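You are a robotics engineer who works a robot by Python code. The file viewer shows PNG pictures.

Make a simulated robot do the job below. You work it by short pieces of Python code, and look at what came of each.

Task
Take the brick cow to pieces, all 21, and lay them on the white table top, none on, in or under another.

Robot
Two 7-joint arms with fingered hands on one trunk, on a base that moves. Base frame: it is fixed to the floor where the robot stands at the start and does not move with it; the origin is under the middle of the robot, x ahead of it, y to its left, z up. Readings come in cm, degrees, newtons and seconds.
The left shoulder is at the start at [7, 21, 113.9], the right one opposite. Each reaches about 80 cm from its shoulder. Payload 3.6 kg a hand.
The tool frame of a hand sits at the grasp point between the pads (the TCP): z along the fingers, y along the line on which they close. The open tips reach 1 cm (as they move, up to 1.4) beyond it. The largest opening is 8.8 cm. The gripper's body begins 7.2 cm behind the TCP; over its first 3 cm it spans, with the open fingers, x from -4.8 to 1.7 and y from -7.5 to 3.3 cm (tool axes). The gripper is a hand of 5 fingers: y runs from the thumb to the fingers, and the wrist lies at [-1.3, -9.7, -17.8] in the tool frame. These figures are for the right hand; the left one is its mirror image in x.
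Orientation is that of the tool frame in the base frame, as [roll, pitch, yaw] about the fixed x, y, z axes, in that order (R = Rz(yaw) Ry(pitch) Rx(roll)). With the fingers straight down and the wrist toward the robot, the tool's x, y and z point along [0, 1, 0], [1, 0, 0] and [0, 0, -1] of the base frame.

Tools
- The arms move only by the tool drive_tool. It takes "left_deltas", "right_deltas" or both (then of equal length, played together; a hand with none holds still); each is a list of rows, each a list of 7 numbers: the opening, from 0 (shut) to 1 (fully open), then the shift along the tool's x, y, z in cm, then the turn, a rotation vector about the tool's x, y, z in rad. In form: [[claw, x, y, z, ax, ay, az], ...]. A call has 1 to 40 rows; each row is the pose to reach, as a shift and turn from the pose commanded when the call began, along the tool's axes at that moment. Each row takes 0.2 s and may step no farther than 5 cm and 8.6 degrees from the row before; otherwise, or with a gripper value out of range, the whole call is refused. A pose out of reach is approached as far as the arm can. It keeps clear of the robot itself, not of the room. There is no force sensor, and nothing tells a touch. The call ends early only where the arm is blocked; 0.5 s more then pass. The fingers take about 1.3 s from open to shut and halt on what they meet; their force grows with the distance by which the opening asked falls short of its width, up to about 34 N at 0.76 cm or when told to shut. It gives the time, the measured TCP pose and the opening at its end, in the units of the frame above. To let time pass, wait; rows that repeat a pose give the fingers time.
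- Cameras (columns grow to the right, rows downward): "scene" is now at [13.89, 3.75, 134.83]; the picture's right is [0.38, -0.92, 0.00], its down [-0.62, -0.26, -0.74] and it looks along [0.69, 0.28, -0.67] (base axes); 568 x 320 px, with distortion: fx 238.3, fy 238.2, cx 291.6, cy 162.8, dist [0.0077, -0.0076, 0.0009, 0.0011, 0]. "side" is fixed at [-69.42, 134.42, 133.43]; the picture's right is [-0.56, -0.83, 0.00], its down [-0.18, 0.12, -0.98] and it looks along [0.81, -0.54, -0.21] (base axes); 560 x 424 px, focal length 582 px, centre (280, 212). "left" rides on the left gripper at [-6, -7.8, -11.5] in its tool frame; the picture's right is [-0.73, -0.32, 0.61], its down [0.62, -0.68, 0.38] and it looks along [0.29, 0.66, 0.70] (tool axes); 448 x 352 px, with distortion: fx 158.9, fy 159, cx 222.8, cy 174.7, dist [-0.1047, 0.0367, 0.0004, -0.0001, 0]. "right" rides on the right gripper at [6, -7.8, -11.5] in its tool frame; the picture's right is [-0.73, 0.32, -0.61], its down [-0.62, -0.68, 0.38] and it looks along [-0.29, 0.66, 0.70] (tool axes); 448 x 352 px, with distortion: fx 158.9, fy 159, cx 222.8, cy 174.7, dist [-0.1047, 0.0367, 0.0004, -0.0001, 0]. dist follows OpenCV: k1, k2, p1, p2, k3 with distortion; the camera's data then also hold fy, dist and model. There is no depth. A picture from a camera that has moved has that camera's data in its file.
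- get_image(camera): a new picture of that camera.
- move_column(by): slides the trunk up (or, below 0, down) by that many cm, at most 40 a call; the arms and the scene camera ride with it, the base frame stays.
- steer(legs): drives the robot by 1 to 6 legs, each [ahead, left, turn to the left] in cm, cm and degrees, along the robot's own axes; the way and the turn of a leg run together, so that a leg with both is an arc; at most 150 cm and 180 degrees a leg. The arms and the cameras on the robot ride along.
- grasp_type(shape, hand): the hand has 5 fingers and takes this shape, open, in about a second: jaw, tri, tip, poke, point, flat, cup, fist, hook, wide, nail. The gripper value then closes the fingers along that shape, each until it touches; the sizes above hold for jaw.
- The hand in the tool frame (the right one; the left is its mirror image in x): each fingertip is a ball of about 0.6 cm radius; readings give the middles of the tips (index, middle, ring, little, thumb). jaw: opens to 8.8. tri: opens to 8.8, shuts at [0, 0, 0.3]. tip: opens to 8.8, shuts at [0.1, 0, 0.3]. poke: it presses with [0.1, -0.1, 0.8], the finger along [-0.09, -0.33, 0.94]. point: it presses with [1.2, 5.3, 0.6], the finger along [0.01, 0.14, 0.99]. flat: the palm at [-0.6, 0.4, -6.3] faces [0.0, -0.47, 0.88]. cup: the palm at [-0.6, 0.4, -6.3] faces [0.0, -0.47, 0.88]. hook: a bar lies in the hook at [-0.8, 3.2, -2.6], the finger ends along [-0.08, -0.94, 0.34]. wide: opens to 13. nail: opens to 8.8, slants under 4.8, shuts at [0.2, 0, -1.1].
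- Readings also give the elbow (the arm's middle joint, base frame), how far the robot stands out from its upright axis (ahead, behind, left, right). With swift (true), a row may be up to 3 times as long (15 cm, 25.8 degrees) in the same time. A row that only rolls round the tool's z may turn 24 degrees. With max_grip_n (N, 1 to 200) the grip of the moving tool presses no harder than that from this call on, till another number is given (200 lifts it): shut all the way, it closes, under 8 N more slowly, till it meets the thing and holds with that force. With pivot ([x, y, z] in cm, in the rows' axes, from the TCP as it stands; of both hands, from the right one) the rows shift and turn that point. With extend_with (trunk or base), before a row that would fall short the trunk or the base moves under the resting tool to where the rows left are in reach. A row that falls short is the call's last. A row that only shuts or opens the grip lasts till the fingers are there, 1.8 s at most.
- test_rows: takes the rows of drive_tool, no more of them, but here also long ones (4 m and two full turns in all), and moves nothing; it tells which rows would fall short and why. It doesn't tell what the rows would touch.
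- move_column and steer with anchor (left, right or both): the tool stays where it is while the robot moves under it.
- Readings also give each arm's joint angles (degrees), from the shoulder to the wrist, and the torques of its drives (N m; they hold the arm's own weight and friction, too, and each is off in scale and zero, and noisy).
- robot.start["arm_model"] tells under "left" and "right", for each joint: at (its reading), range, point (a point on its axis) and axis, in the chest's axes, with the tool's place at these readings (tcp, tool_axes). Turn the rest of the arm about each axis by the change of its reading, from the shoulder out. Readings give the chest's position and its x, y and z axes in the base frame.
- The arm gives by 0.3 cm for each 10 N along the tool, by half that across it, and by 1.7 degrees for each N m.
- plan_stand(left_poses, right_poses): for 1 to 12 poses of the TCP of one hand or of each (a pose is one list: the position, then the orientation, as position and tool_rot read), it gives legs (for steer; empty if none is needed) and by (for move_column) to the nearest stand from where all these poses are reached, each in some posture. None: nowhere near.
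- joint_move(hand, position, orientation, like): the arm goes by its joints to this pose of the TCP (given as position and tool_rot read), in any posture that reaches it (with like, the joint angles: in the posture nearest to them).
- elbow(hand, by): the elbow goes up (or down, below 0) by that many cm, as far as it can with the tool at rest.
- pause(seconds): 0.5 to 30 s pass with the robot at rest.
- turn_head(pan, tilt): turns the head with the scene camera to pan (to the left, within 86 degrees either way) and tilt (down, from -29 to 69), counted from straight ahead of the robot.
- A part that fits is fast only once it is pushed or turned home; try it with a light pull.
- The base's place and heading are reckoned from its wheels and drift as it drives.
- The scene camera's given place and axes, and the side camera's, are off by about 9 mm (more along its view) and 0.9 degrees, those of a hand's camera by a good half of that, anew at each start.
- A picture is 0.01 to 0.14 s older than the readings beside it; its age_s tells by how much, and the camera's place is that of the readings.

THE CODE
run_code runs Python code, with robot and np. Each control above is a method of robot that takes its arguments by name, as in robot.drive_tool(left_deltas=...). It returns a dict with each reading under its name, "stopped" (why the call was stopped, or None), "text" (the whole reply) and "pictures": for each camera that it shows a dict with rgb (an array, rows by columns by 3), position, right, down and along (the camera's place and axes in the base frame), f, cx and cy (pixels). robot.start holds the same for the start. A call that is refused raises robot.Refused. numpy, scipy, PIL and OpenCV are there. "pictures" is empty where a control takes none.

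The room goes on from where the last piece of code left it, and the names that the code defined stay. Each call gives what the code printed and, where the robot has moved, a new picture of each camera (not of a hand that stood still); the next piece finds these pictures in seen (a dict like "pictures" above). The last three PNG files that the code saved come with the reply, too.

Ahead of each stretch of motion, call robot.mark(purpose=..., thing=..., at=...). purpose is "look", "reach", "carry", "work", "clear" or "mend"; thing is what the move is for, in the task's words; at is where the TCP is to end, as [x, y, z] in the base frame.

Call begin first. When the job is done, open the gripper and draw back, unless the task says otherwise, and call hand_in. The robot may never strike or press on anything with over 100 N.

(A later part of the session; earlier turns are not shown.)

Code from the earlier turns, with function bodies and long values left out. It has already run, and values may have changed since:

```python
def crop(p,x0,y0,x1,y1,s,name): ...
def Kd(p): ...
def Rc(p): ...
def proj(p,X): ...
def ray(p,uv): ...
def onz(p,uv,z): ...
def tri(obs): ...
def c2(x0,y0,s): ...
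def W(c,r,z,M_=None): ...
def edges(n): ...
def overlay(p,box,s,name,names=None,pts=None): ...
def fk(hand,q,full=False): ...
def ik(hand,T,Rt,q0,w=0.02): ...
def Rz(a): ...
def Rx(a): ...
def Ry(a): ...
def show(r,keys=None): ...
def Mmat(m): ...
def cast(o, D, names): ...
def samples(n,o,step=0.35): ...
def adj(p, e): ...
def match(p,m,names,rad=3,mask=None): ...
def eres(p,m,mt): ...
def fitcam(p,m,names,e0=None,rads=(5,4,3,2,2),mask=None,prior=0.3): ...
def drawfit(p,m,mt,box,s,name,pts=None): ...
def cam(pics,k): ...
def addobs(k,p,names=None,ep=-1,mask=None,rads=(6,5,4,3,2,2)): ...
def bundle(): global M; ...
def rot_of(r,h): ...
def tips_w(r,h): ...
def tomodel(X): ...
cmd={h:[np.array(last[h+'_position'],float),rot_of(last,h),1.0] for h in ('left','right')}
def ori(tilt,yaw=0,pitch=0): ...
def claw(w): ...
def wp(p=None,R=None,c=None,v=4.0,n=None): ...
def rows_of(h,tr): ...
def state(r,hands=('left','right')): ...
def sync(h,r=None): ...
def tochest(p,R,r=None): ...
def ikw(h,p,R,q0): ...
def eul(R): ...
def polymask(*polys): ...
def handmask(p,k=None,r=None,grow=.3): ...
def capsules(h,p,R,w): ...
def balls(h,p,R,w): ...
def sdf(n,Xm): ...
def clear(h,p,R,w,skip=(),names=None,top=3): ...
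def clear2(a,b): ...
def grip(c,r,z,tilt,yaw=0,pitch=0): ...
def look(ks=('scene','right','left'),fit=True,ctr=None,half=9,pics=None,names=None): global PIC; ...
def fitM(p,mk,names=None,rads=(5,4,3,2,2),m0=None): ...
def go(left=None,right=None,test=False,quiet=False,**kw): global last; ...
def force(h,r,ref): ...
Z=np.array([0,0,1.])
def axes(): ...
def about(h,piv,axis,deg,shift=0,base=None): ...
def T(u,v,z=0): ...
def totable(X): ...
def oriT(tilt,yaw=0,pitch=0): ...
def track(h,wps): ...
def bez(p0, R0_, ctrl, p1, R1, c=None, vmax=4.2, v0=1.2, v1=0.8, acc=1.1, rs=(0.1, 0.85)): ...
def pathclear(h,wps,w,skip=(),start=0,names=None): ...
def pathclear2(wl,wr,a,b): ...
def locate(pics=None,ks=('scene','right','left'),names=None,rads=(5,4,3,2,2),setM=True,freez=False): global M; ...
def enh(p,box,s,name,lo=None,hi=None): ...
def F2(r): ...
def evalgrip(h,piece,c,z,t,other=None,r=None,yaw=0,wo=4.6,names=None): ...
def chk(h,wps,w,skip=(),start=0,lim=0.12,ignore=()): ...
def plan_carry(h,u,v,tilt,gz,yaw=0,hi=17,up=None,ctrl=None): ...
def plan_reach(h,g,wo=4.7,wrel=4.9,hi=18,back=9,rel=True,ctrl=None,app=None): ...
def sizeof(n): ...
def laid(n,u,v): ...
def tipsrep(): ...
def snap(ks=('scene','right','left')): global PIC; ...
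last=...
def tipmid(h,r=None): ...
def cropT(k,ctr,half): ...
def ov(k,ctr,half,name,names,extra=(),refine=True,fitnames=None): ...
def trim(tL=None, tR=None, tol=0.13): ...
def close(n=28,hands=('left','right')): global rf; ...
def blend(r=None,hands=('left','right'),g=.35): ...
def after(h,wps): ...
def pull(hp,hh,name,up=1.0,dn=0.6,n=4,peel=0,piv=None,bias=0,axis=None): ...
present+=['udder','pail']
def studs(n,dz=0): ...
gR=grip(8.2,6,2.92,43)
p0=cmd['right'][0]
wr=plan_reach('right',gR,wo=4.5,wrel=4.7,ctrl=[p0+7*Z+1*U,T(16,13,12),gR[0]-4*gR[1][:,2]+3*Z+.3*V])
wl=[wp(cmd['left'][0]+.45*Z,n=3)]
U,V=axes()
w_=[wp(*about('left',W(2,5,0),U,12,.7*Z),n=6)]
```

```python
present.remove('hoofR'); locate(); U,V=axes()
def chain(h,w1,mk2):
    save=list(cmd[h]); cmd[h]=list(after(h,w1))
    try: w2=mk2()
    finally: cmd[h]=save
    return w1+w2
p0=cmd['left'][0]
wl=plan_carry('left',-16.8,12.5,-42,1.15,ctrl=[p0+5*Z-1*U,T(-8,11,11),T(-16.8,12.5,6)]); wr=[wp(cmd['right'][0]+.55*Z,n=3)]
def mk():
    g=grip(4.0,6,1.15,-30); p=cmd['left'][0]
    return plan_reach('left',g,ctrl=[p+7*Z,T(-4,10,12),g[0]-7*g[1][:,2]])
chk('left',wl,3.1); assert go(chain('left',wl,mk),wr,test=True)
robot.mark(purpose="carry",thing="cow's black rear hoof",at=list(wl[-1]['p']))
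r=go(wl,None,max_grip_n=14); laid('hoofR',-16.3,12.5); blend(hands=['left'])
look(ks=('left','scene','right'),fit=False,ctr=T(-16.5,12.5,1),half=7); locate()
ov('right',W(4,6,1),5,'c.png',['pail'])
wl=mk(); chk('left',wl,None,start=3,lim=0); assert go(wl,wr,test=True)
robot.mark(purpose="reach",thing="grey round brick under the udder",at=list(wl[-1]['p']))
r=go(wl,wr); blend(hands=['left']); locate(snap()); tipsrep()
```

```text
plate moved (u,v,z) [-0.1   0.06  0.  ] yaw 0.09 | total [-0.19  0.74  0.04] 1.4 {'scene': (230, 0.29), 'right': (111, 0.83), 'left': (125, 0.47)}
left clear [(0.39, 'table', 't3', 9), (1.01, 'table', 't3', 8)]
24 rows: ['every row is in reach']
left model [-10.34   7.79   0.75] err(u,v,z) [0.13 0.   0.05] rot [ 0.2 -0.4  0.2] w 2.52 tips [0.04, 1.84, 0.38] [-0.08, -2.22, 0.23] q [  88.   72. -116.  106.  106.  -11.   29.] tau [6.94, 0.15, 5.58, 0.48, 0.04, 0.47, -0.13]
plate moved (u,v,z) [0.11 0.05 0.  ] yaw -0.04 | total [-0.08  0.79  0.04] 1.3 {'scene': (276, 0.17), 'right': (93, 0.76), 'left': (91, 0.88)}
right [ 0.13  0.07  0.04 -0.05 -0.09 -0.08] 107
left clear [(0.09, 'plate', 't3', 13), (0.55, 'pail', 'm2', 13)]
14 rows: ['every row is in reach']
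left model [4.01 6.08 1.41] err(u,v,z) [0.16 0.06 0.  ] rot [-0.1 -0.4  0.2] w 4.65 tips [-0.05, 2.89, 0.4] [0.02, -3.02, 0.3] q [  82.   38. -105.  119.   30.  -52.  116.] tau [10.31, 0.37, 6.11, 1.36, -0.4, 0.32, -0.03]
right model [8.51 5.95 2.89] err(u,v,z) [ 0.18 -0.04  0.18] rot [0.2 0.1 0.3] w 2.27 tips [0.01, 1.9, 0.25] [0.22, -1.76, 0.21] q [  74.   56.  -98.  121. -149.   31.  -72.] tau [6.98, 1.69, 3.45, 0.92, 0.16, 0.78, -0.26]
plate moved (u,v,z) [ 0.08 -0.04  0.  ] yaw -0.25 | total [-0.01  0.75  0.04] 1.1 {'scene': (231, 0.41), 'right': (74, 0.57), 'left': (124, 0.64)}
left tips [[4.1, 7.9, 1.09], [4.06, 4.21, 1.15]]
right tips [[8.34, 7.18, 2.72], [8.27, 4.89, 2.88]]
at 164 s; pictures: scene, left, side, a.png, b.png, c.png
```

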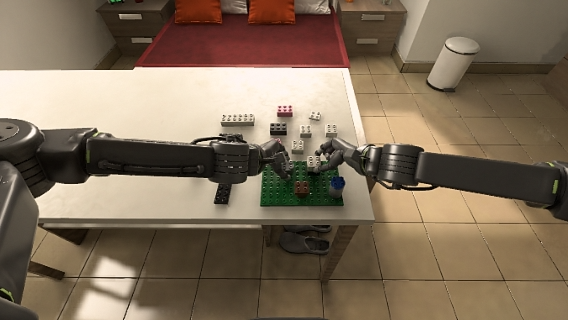

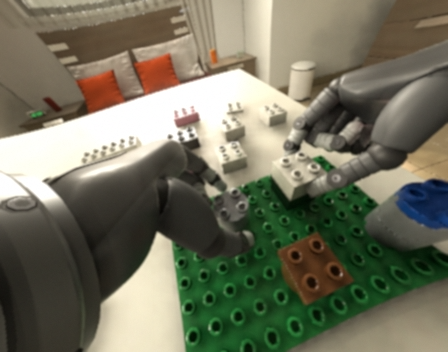

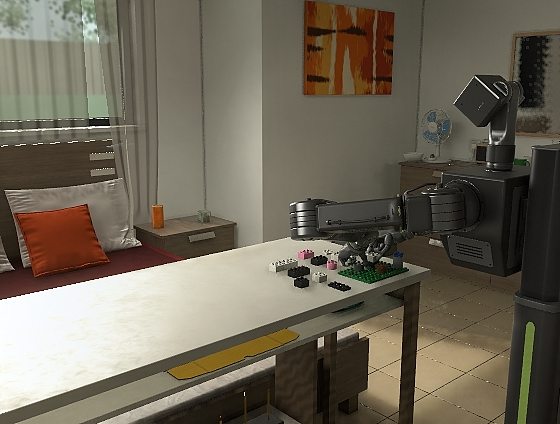

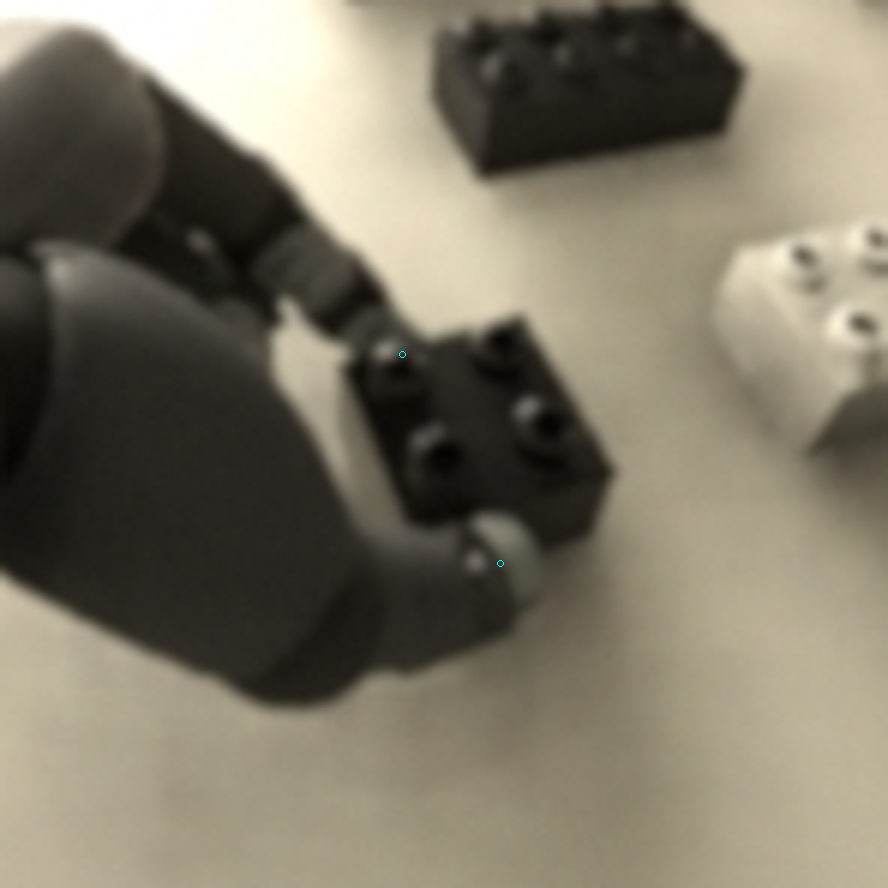

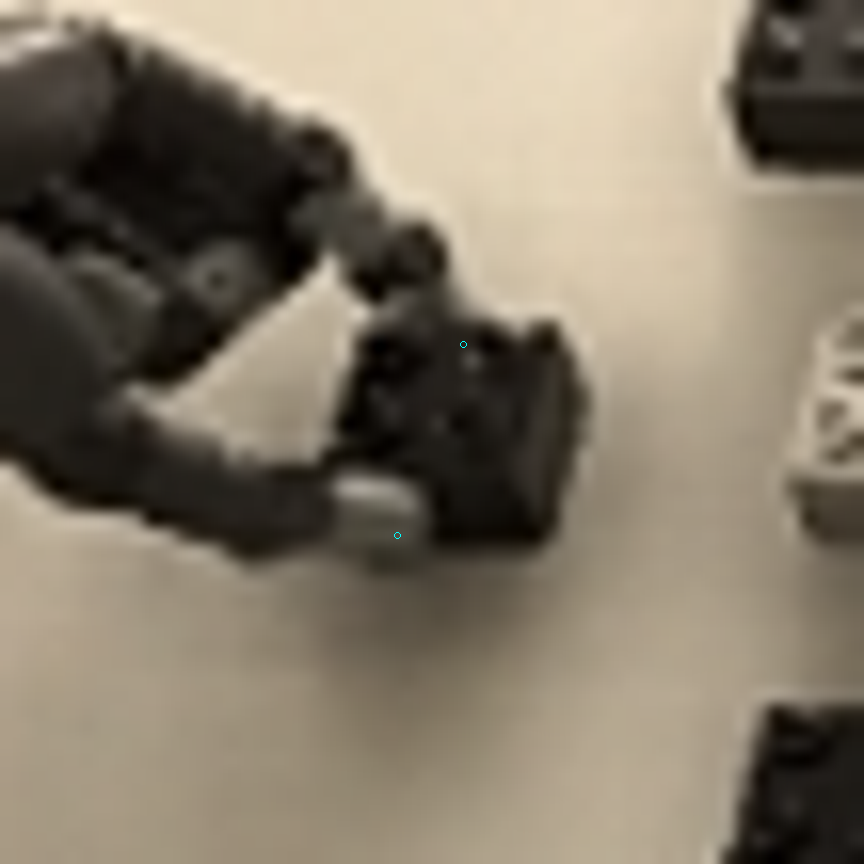

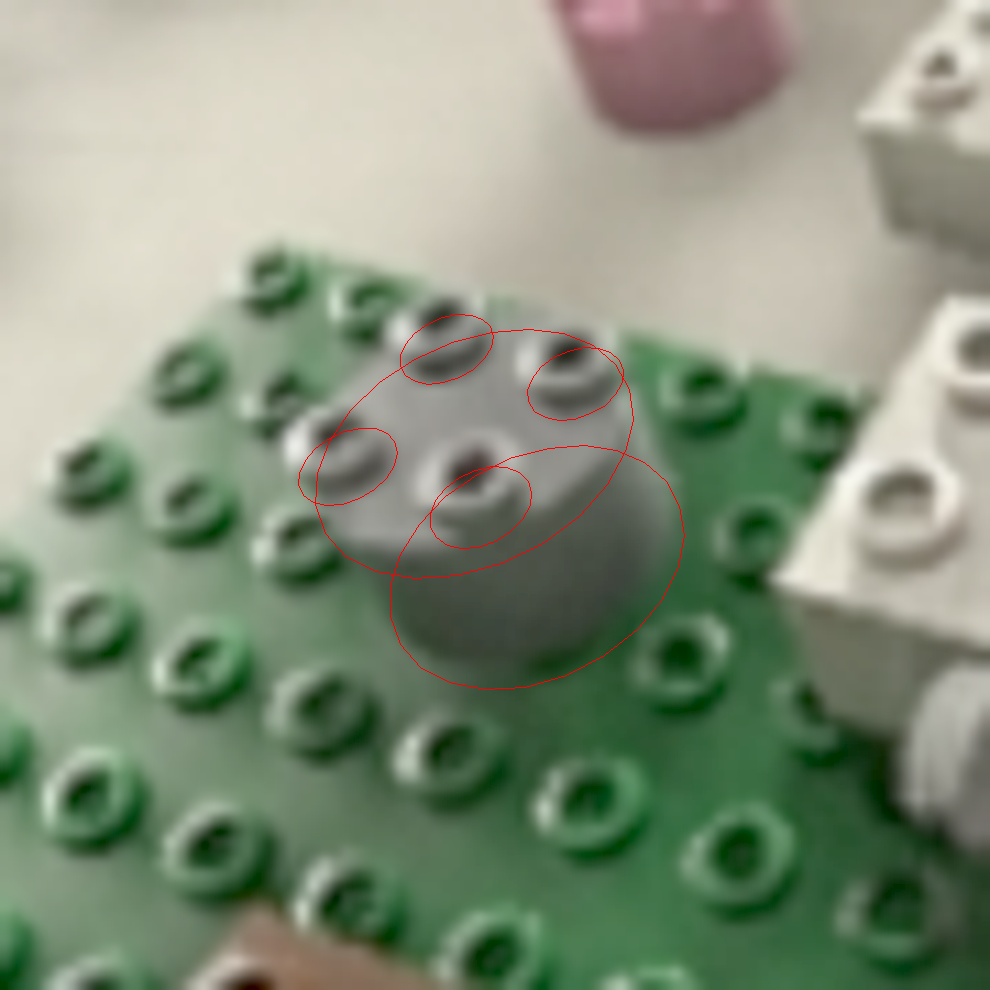

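```python
U,V=axes()
r=go([wp(cmd['left'][0]-.12*U+.12*Z,n=1)],quiet=True)
r=close(14,hands=['left'])
r=pull('left',None,"lift the grey round brick off the baseplate",up=1.0,n=3)
look(ctr=W(4,6,1),half=6); tipsrep()
```

```text
F L [-2.06  0.86 -1.47] R [-0.87  1.   -1.08]
left tips [[3.94, 7.34, 1.09], [3.85, 4.96, 1.24]]
right tips [[8.33, 7.18, 2.72], [8.35, 4.8, 2.96]]
left span 3.80
left model [3.91 6.09 2.64] err(u,v,z) [0.14 0.03 0.11] rot [ 0.1 -0.3  0.2] w 2.44 tips [-0.25, 1.77, 0.43] [-0.19, -2.02, 0.29] q [  83.   39. -104.  120.   31.  -53.  115.] tau [11.09, 0.9, 6.21, 1.77, -0.28, 0.21, -0.08]
F L [ 0.72  0.57 -0.57] R [ 2.94 -0.6  -0.54]
scene dM(u,v,z) [-0.06  0.3   0.03] yaw -0.93 n 237 med 0.14
right dM(u,v,z) [-0.08  0.29  0.05] yaw -0.96 n 82 med 0.24
left dM(u,v,z) [-0.06  0.14 -0.03] yaw -0.64 n 154 med 0.28
left tips [[4.17, 7.2, 2.4], [4.11, 4.83, 2.49]]
right tips [[8.36, 7.17, 2.72], [8.37, 4.8, 2.96]]
at 168 s; pictures: scene, left, side, a.png, b.png, c.png
```

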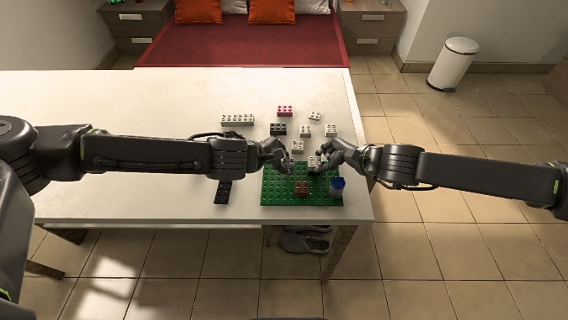

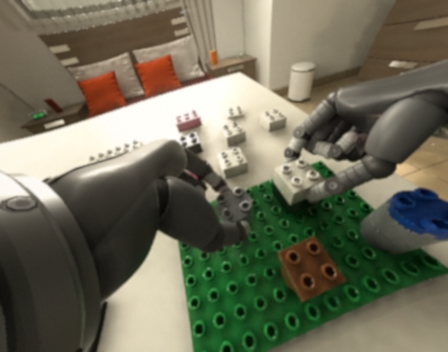

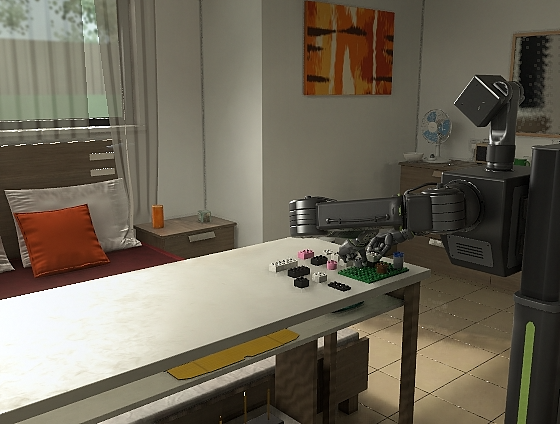

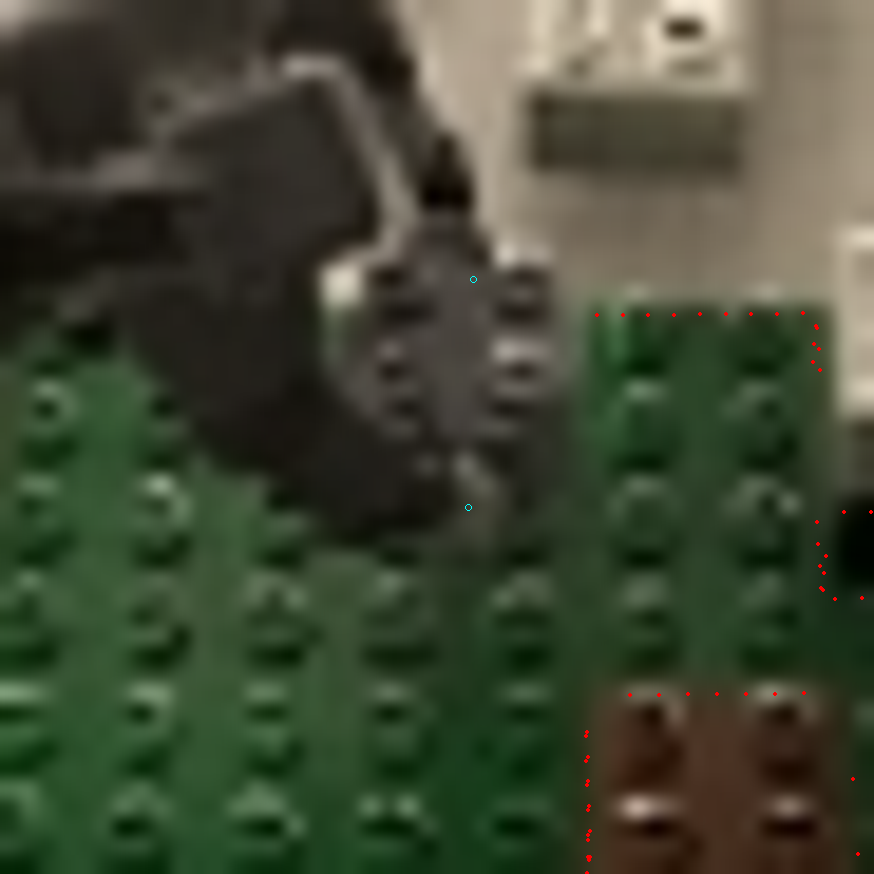

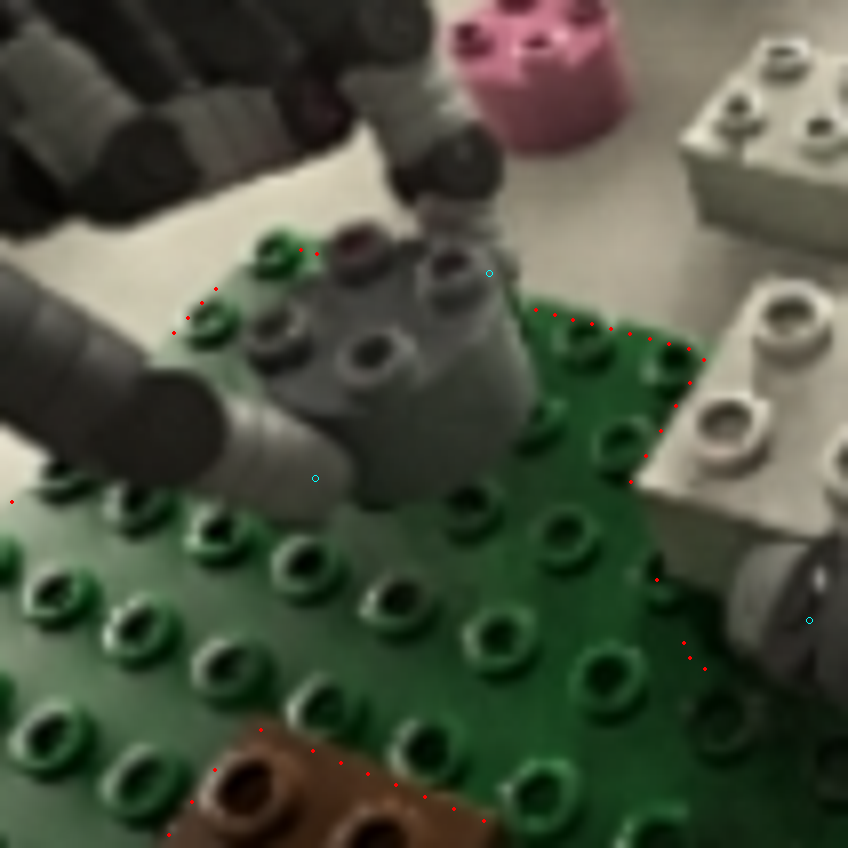

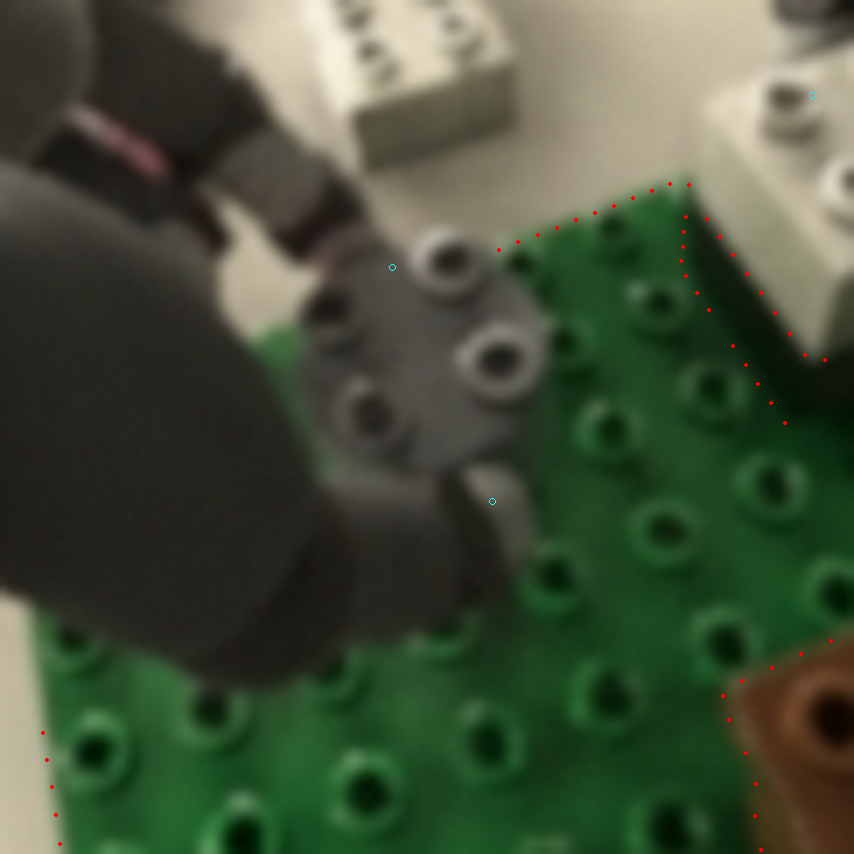

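```python
present.remove('pail'); locate(); U,V=axes(); p0=cmd['left'][0]
oR=(cmd['right'][0]+.3*Z,cmd['right'][1])
for c,z,t in [(7.6,1.15,-38),(7.55,1.15,-42),(7.5,1.15,-35)]: print(evalgrip('left','hoofF',c,z,t,oR),clear('left',*grip(c,6,z,t),4.5))
wl=plan_carry('left',-18.5,20.5,-30,1.02,ctrl=[p0+6*Z,T(-8,16,12),T(-18.5,20.5,7)])
def mk():
    g=grip(7.55,6,1.15,-40); p=cmd['left'][0]
    return plan_reach('left',g,wo=4.5,ctrl=[p+8*Z,T(-2,12,13),g[0]-8*g[1][:,2]])
chk('left',wl,3.1); assert go(chain('left',wl,mk),test=True)
robot.mark(purpose="carry",thing="grey round brick",at=list(wl[-1]['p']))
r=go(wl,None); laid('pail',-18.5,20.5); blend(hands=['left'])
look(ks=('left','scene','right'),fit=False,ctr=T(-18.5,20.5,1),half=7); locate()
wl=mk(); chk('left',wl,None,start=3,lim=0); print(pathclear2(wl,None,4.5,3.1)); assert go(wl,test=True)
robot.mark(purpose="reach",thing="cow's black front hoof (to steady it)",at=list(wl[-1]['p']))
r=go(wl); blend(hands=['left']); locate(snap()); tipsrep()
```

```text
plate moved (u,v,z) [ 0.07  0.06 -0.  ] yaw -0.84 | total [0.01 0.81 0.04] 0.2 {'scene': (235, 0.26), 'right': (80, 0.68), 'left': (148, 0.44)}
([(0.34, 'plate', 't3'), (0.4, 'legF', 't3'), (0.73, 'hoofF', 't2')], (0.33, 't3', 't3', 'cams', 4.7)) [(0.09, 'plate', 't3'), (0.4, 'seat', 't2'), (0.56, 'hoofF', 't3')]
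([(0.34, 'plate', 't3'), (0.41, 'legF', 't3'), (0.73, 'hoofF', 't2')], (0.42, 't3', 't3', 'cams', 5.7)) [(0.09, 'plate', 't3'), (0.39, 'seat', 't2'), (0.56, 'hoofF', 't3')]
([(0.34, 'plate', 't3'), (0.39, 'legF', 't3'), (0.76, 'hoofF', 'i2')], (0.42, 't3', 't3', 'cams', 4.1)) [(0.09, 'plate', 't3'), (0.4, 'seat', 't2'), (0.56, 'hoofF', 't3')]
left clear [(0.26, 'table', 't3', 11), (0.86, 'table', 't3', 10)]
28 rows: ['every row is in reach']
left model [-11.81  12.39   0.58] err(u,v,z) [-0.29 -0.04 -0.02] rot [ 0.2 -0.   0.2] w 2.44 tips [-0.25, 1.77, 0.43] [-0.21, -2.07, 0.31] q [  89.   60. -113.   91.   96.  -20.   35.] tau [9.77, 0.96, 5.53, 0.01, 0.0, 0.51, -0.04]
plate moved (u,v,z) [-0.02  0.09  0.  ] yaw -0.20 | total [-0.02  0.9   0.04] 0.0 {'scene': (276, 0.15), 'right': (129, 0.35)}
left clear [(0.09, 'plate', 't3', 15), (0.39, 'seat', 't2', 15)]
((0.35, 't3', 't3'), 15)
16 rows: ['every row is in reach']
left model [7.46 5.99 1.34] err(u,v,z) [ 0.04 -0.09 -0.04] rot [ 0.  -0.   0.2] w 4.47 tips [0.05, 2.68, 0.32] [0.04, -2.9, 0.31] q [  75.   32. -100.  114.   23.  -48.  122.] tau [10.51, 0.05, 6.14, 2.29, -0.4, 0.23, -0.02]
plate moved (u,v,z) [-0.01 -0.08  0.  ] yaw 0.14 | total [-0.02  0.82  0.04] 0.2 {'scene': (154, 0.27), 'right': (49, 0.68), 'left': (56, 0.91)}
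left tips [[7.57, 7.71, 1.06], [7.57, 4.22, 1.08]]
right tips [[8.29, 7.18, 2.7], [8.34, 4.8, 2.93]]
at 175 s; pictures: scene, left, side, a.png, b.png, c.png
```

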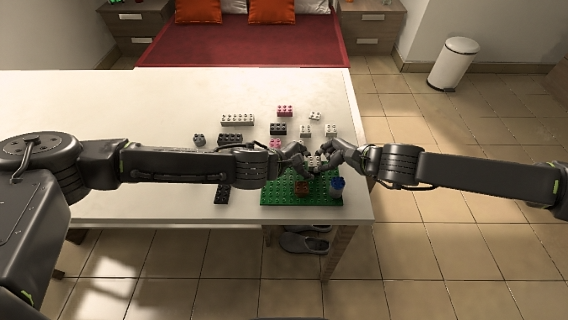

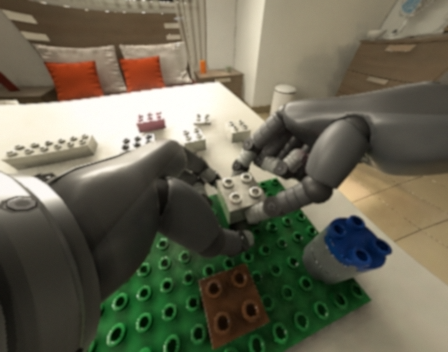

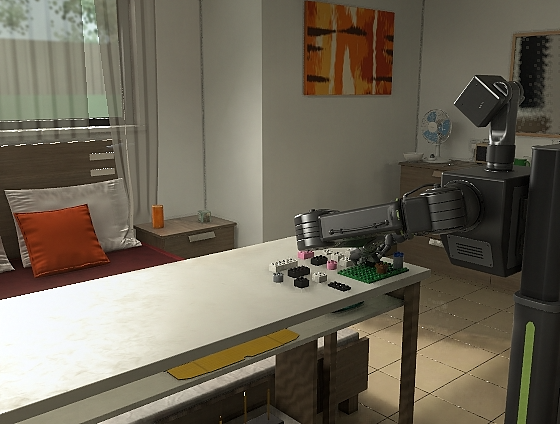

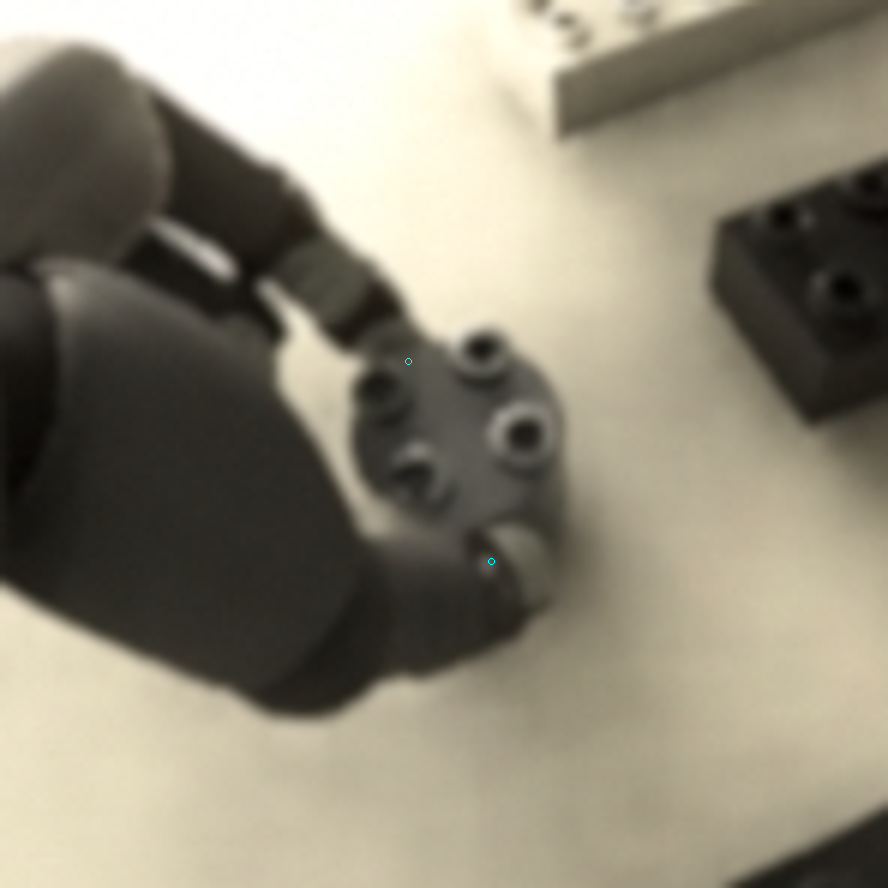

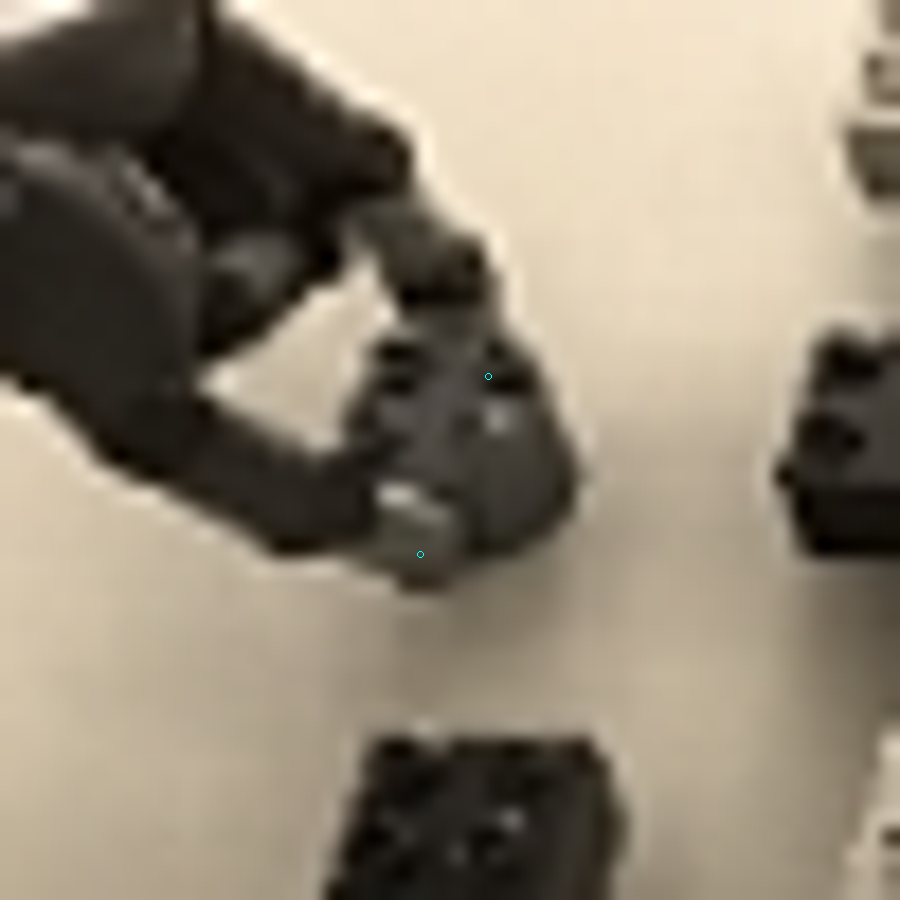

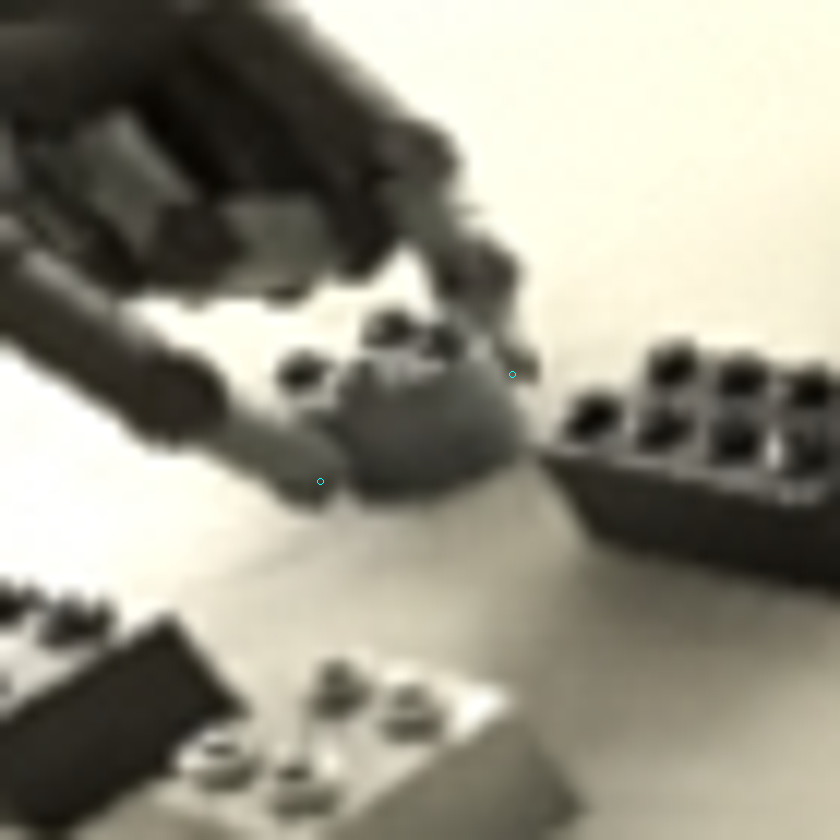

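```python
U,V=axes()
w_=[wp(*about('right',W(8,5,1.92),U,4,1.35*Z),n=6)]; print(pathclear('right',w_,3.1,names=['lid','can2']))
r=close(27)
r=pull('right','left',"peel the front leg off its hoof",up=1.35,dn=.75,n=6,peel=4,piv=W(8,5,1.92))
look(ctr=W(8,6,2),half=6); tipsrep()
```

```text
[((0.94, 'lid', 't1'), 0), ((1.05, 'lid', 't1'), 1)]
F L [ 0.86 -0.58 -1.16] R [ 3.43 -3.59  2.56]
left tips [[7.64, 7.21, 1.06], [7.53, 4.84, 1.15]]
right tips [[8.29, 7.18, 2.71], [8.34, 4.81, 2.94]]
left span 3.79
right span 3.80
left model [7.45 6.08 1.19] err(u,v,z) [-0.    0.02  0.58] rot [ 0.5 -0.4 -0. ] w 2.43 tips [-0.09, 1.76, 0.23] [-0.21, -1.96, 0.17] q [  74.   33. -100.  114.   22.  -47.  122.] tau [6.53, 1.67, 1.16, -0.35, 0.46, -0.83, -0.32]
right model [8.31 5.96 4.14] err(u,v,z) [-0.01 -0.02 -0.03] rot [-0.2 -0.   0. ] w 2.21 tips [-0.09, 1.93, 0.21] [0.26, -1.75, 0.2] q [  73.   57.  -96.  123. -154.   33.  -71.] tau [9.6, 0.86, 6.96, 1.8, -0.24, -0.24, -0.12]
F L [ 0.1  -1.82 11.95] R [ 2.3  -2.79 -4.48]
scene dM(u,v,z) [-0.02  0.17 -0.01] yaw -0.15 n 160 med 0.14
right dM(u,v,z) [ 0.04  0.03 -0.06] yaw 0.04 n 55 med 0.17
left dM(u,v,z) [-0.18  0.14  0.04] yaw -0.95 n 83 med 0.43
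left tips [[7.58, 7.18, 1.09], [7.61, 4.86, 1.18]]
right tips [[8.25, 7.17, 4.06], [8.12, 4.86, 4.06]]
at 179 s; pictures: scene, right, left, side, a.png, b.png, c.png
```

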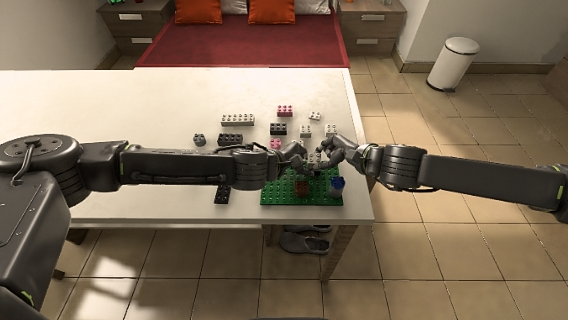

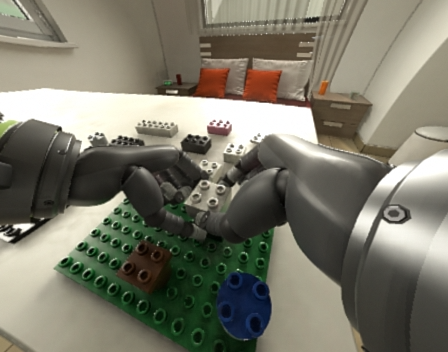

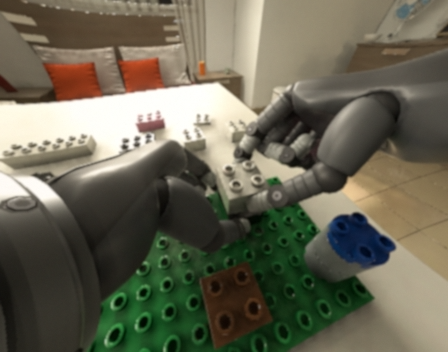

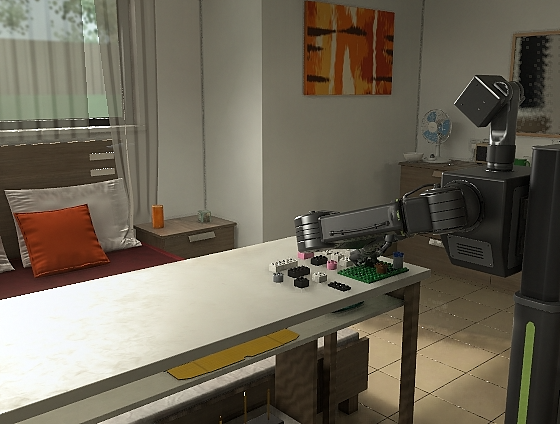

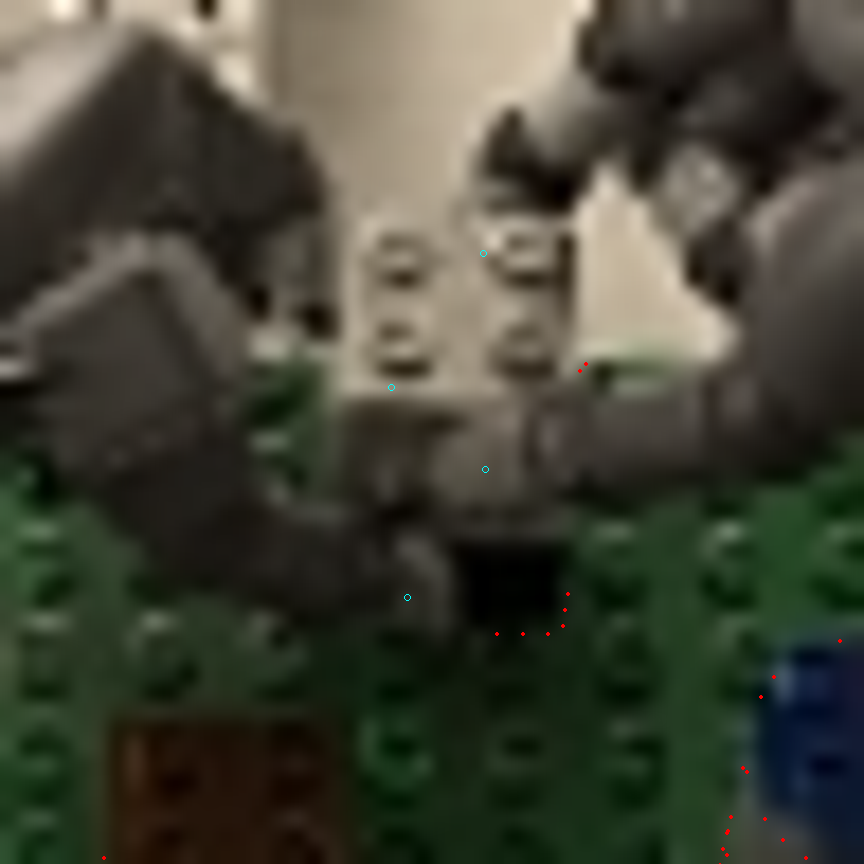

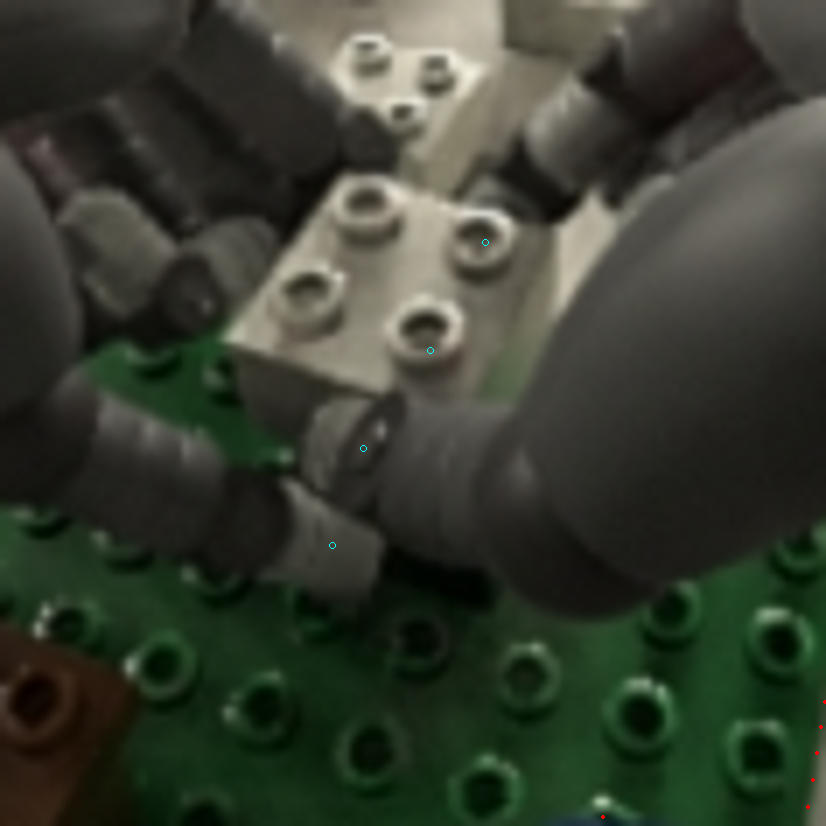

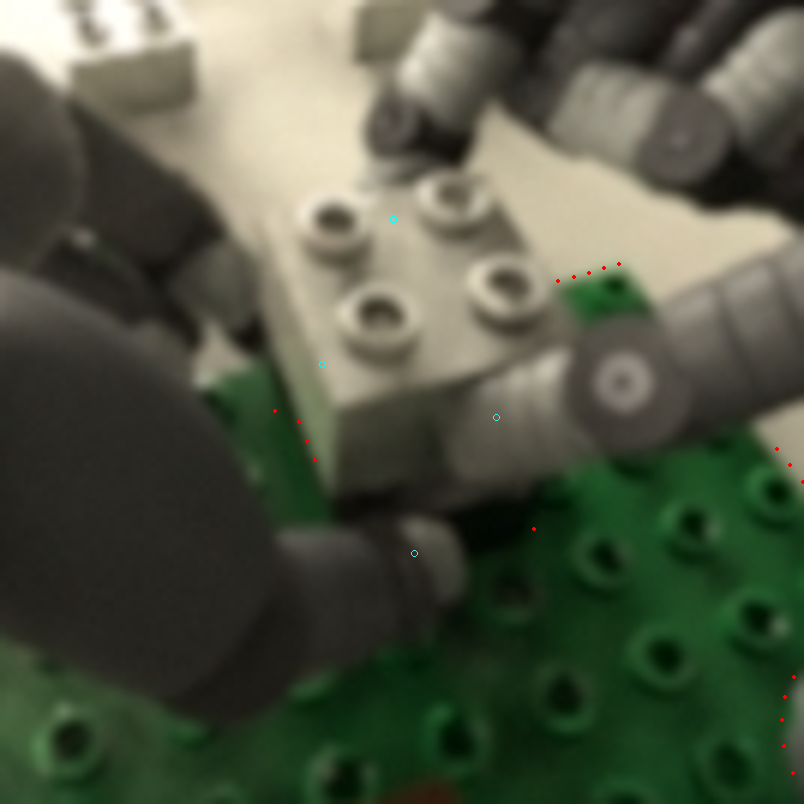

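```python
present.remove('legF'); locate(); U,V=axes(); p0=cmd['right'][0]
nm=[n for n in present if n!='hoofF']
for c,z,t in [(11.05,2.5,55),(11.06,2.5,60),(11.06,2.45,64)]:
    print(t,evalgrip('right','can2',c,z,t,grip(10.93,2,4.15,-18)),clear2((*cmd['left'][:2],3.1),(*grip(c,2,z,t),4.6)),ikw('right',*grip(c,2,z,t),[40,55,-60,120,-140,35,-95])[::2])
print(evalgrip('left','lid',10.93,4.15,-18,names=nm),ikw('left',*grip(10.93,2,4.15,-18),last['left_joint angles']))
wr=plan_carry('right',15.6,18,43,1.0,ctrl=[p0+4*Z+.5*U,T(16,17,9),T(15.6,18,4)])
def mk(t=60):
    g=grip(11.06,2,2.5,t); p=cmd['right'][0]
    return plan_reach('right',g,wo=4.6,wrel=4.7,ctrl=[p+8*Z+2*U,T(25,9,14),g[0]-7*g[1][:,2]+2*Z])
def mk3():
    w=[wp(*grip(11.05,2,1.1,46),n=3)]; 
    return chain('right',w,lambda:chain('right',plan_carry('right',21.5,18,46,1.1,hi=9),lambda:plan_reach('right',grip(6.5,2,2.2,25),rel=False,hi=12)))
for t in (55,60):
    w=chain('right',chain('right',wr,lambda:mk(t)),mk3); tr=track('right',w)
    keep=[wp(p,R,c,n=1) for p,R,c in tr[1::2]+[tr[-1]]]; print(t); go(None,keep,test=True)
```

```text
plate moved (u,v,z) [ 0.04 -0.04 -0.  ] yaw -0.07 | total [0.01 0.78 0.04] 0.1 {'scene': (165, 0.6), 'right': (47, 0.34), 'left': (52, 0.94)}
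55 ([(0.16, 'can1', 't3'), (0.72, 'can2', 'm2'), (0.75, 'lid', 'm2')], (0.05, 't3', 't3', 'cams', 2.5)) (4.84, 't3', 'i3', 'cams', 13.5) (array([   6.2 ,   58.85,  -29.61,  129.32, -128.47,   31.58, -111.58]), np.float64(14.683641020112333))
60 ([(0.16, 'can1', 't3'), (0.82, 'can2', 'm2'), (0.91, 'lid', 't3')], (0.11, 't3', 't3', 'cams', 3.8)) (4.86, 't3', 'i3', 'cams', 14.5) (array([   5.81,   60.57,  -31.61,  127.31, -123.91,   23.91, -113.35]), np.float64(16.688143579195497))
64 ([(0.14, 'can1', 't3'), (0.86, 'can2', 'm2'), (0.97, 'lid', 't3')], (0.19, 't3', 't3', 'cams', 4.8)) (4.84, 't3', 'i3', 'cams', 15.2) (array([   7.67,   62.77,  -36.09,  125.53, -120.02,   16.68, -114.41]), np.float64(18.470912136894313))
([(0.11, 'can2', 't3'), (0.93, 'lid', 'i2'), (1.51, 'can1', 't3')], None) (array([ 102.2 ,    6.91, -114.41,  116.22,   46.59,  -66.86,  131.66]), np.float64(0.0023603652193860064), np.float64(14.14416230179529))
55
22 rows: ['every row is in reach']
60
22 rows: ['every row is in reach']
at 179 s; pictures: scene, side
```

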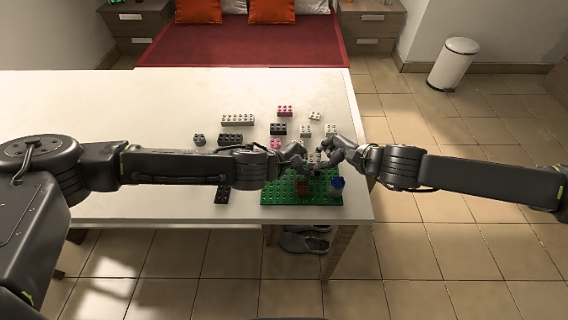

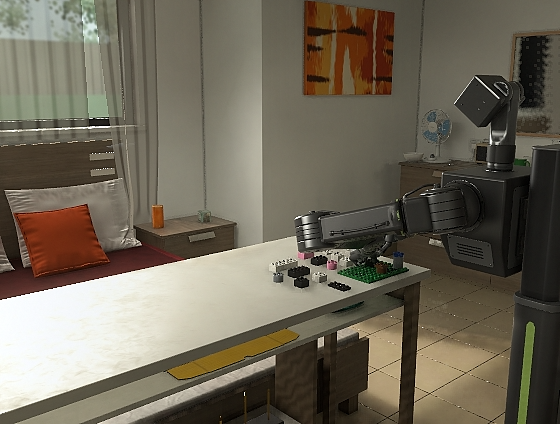

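```python
chk('right',wr,3.1); print(pathclear2(None,wr,3.1,3.1))
robot.mark(purpose="carry",thing="cow's white front leg",at=list(wr[-1]['p']))
r=go(None,wr,max_grip_n=14); laid('legF',15.1,18); blend(hands=['right'],g=.25)
look(ks=('right','scene','left'),fit=False,ctr=T(15.5,18,1),half=7); locate()
wr=mk(60); wl=[wp(cmd['left'][0]+.5*Z,n=3)]
chk('right',wr,None,start=3); print(pathclear2(wl,wr,3.1,4.6)); assert go(wl,wr,test=True)
robot.mark(purpose="reach",thing="milk can's upper grey brick (to hold it and the baseplate)",at=list(wr[-1]['p']))
r=go(wl,wr); blend(hands=['right'],g=.25); locate(snap()); tipsrep()
ov('right',W(11,2,2.5),5,'b.png',['lid','can2','can1']);ov('left',W(11,2,2.5),5,'c.png',['lid','can2','can1'])
```

```text
right clear [(0.24, 'table', 't3', 6), (0.9, 'table', 't3', 5)]
((2.46, 't2', 't3'), 0)
right model [ 9.87 10.88  0.56] err(u,v,z) [-0.03  0.14  0.02] rot [-0.3 -0.1  0.1] w 2.31 tips [-0.08, 1.78, 0.29] [0.1, -1.94, 0.2] q [  80.   50. -105.  101. -134.   19.  -85.] tau [11.66, 0.01, 7.3, 1.12, -0.08, -0.41, -0.09]
plate moved (u,v,z) [-0.08 -0.01 -0.  ] yaw -0.11 | total [-0.08  0.77  0.04] -0.0 {'scene': (205, 0.57), 'right': (29, 0.3), 'left': (70, 0.87)}
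right clear [(0.61, 'can2', 't3', 12), (0.63, 'can1', 't3', 12)]
((2.98, 'i3', 't3'), 0)
13 rows: ['every row is in reach']
left model [7.46 6.22 1.27] err(u,v,z) [-0.03  0.18  0.16] rot [ 0.4 -0.2  0.4] w 2.4 tips [-0.06, 1.86, 0.32] [-0.05, -1.9, 0.1] q [  75.   33. -100.  114.   22.  -47.  122.] tau [9.25, 0.64, 4.37, 1.63, -0.04, -0.01, -0.22]
right model [11.26  1.96  2.7 ] err(u,v,z) [ 0.05 -0.14  0.05] rot [0.2 0.2 0.2] w 4.56 tips [0.07, 2.75, 0.35] [0.0, -3.11, 0.29] q [  37.   72.  -70.  128. -162.   12.  -66.] tau [6.91, 5.76, 6.07, 3.46, 0.07, -0.29, -0.05]
plate moved (u,v,z) [-0.09  0.32 -0.  ] yaw -0.17 | total [-0.18  1.1   0.04] -0.2 {'scene': (175, 0.17), 'right': (106, 0.31), 'left': (70, 0.97)}
left tips [[7.66, 7.18, 1.08], [7.59, 4.83, 1.22]]
right tips [[11.1, 3.49, 2.6], [11.18, -0.17, 2.55]]
right [-0.09 -0.14 -0.17 -0.2   0.22  0.09] 121
left [-0.12  0.11  0.29  0.56  1.02 -0.59] 104
at 185 s; pictures: scene, right, side, a.png, b.png, c.png
```

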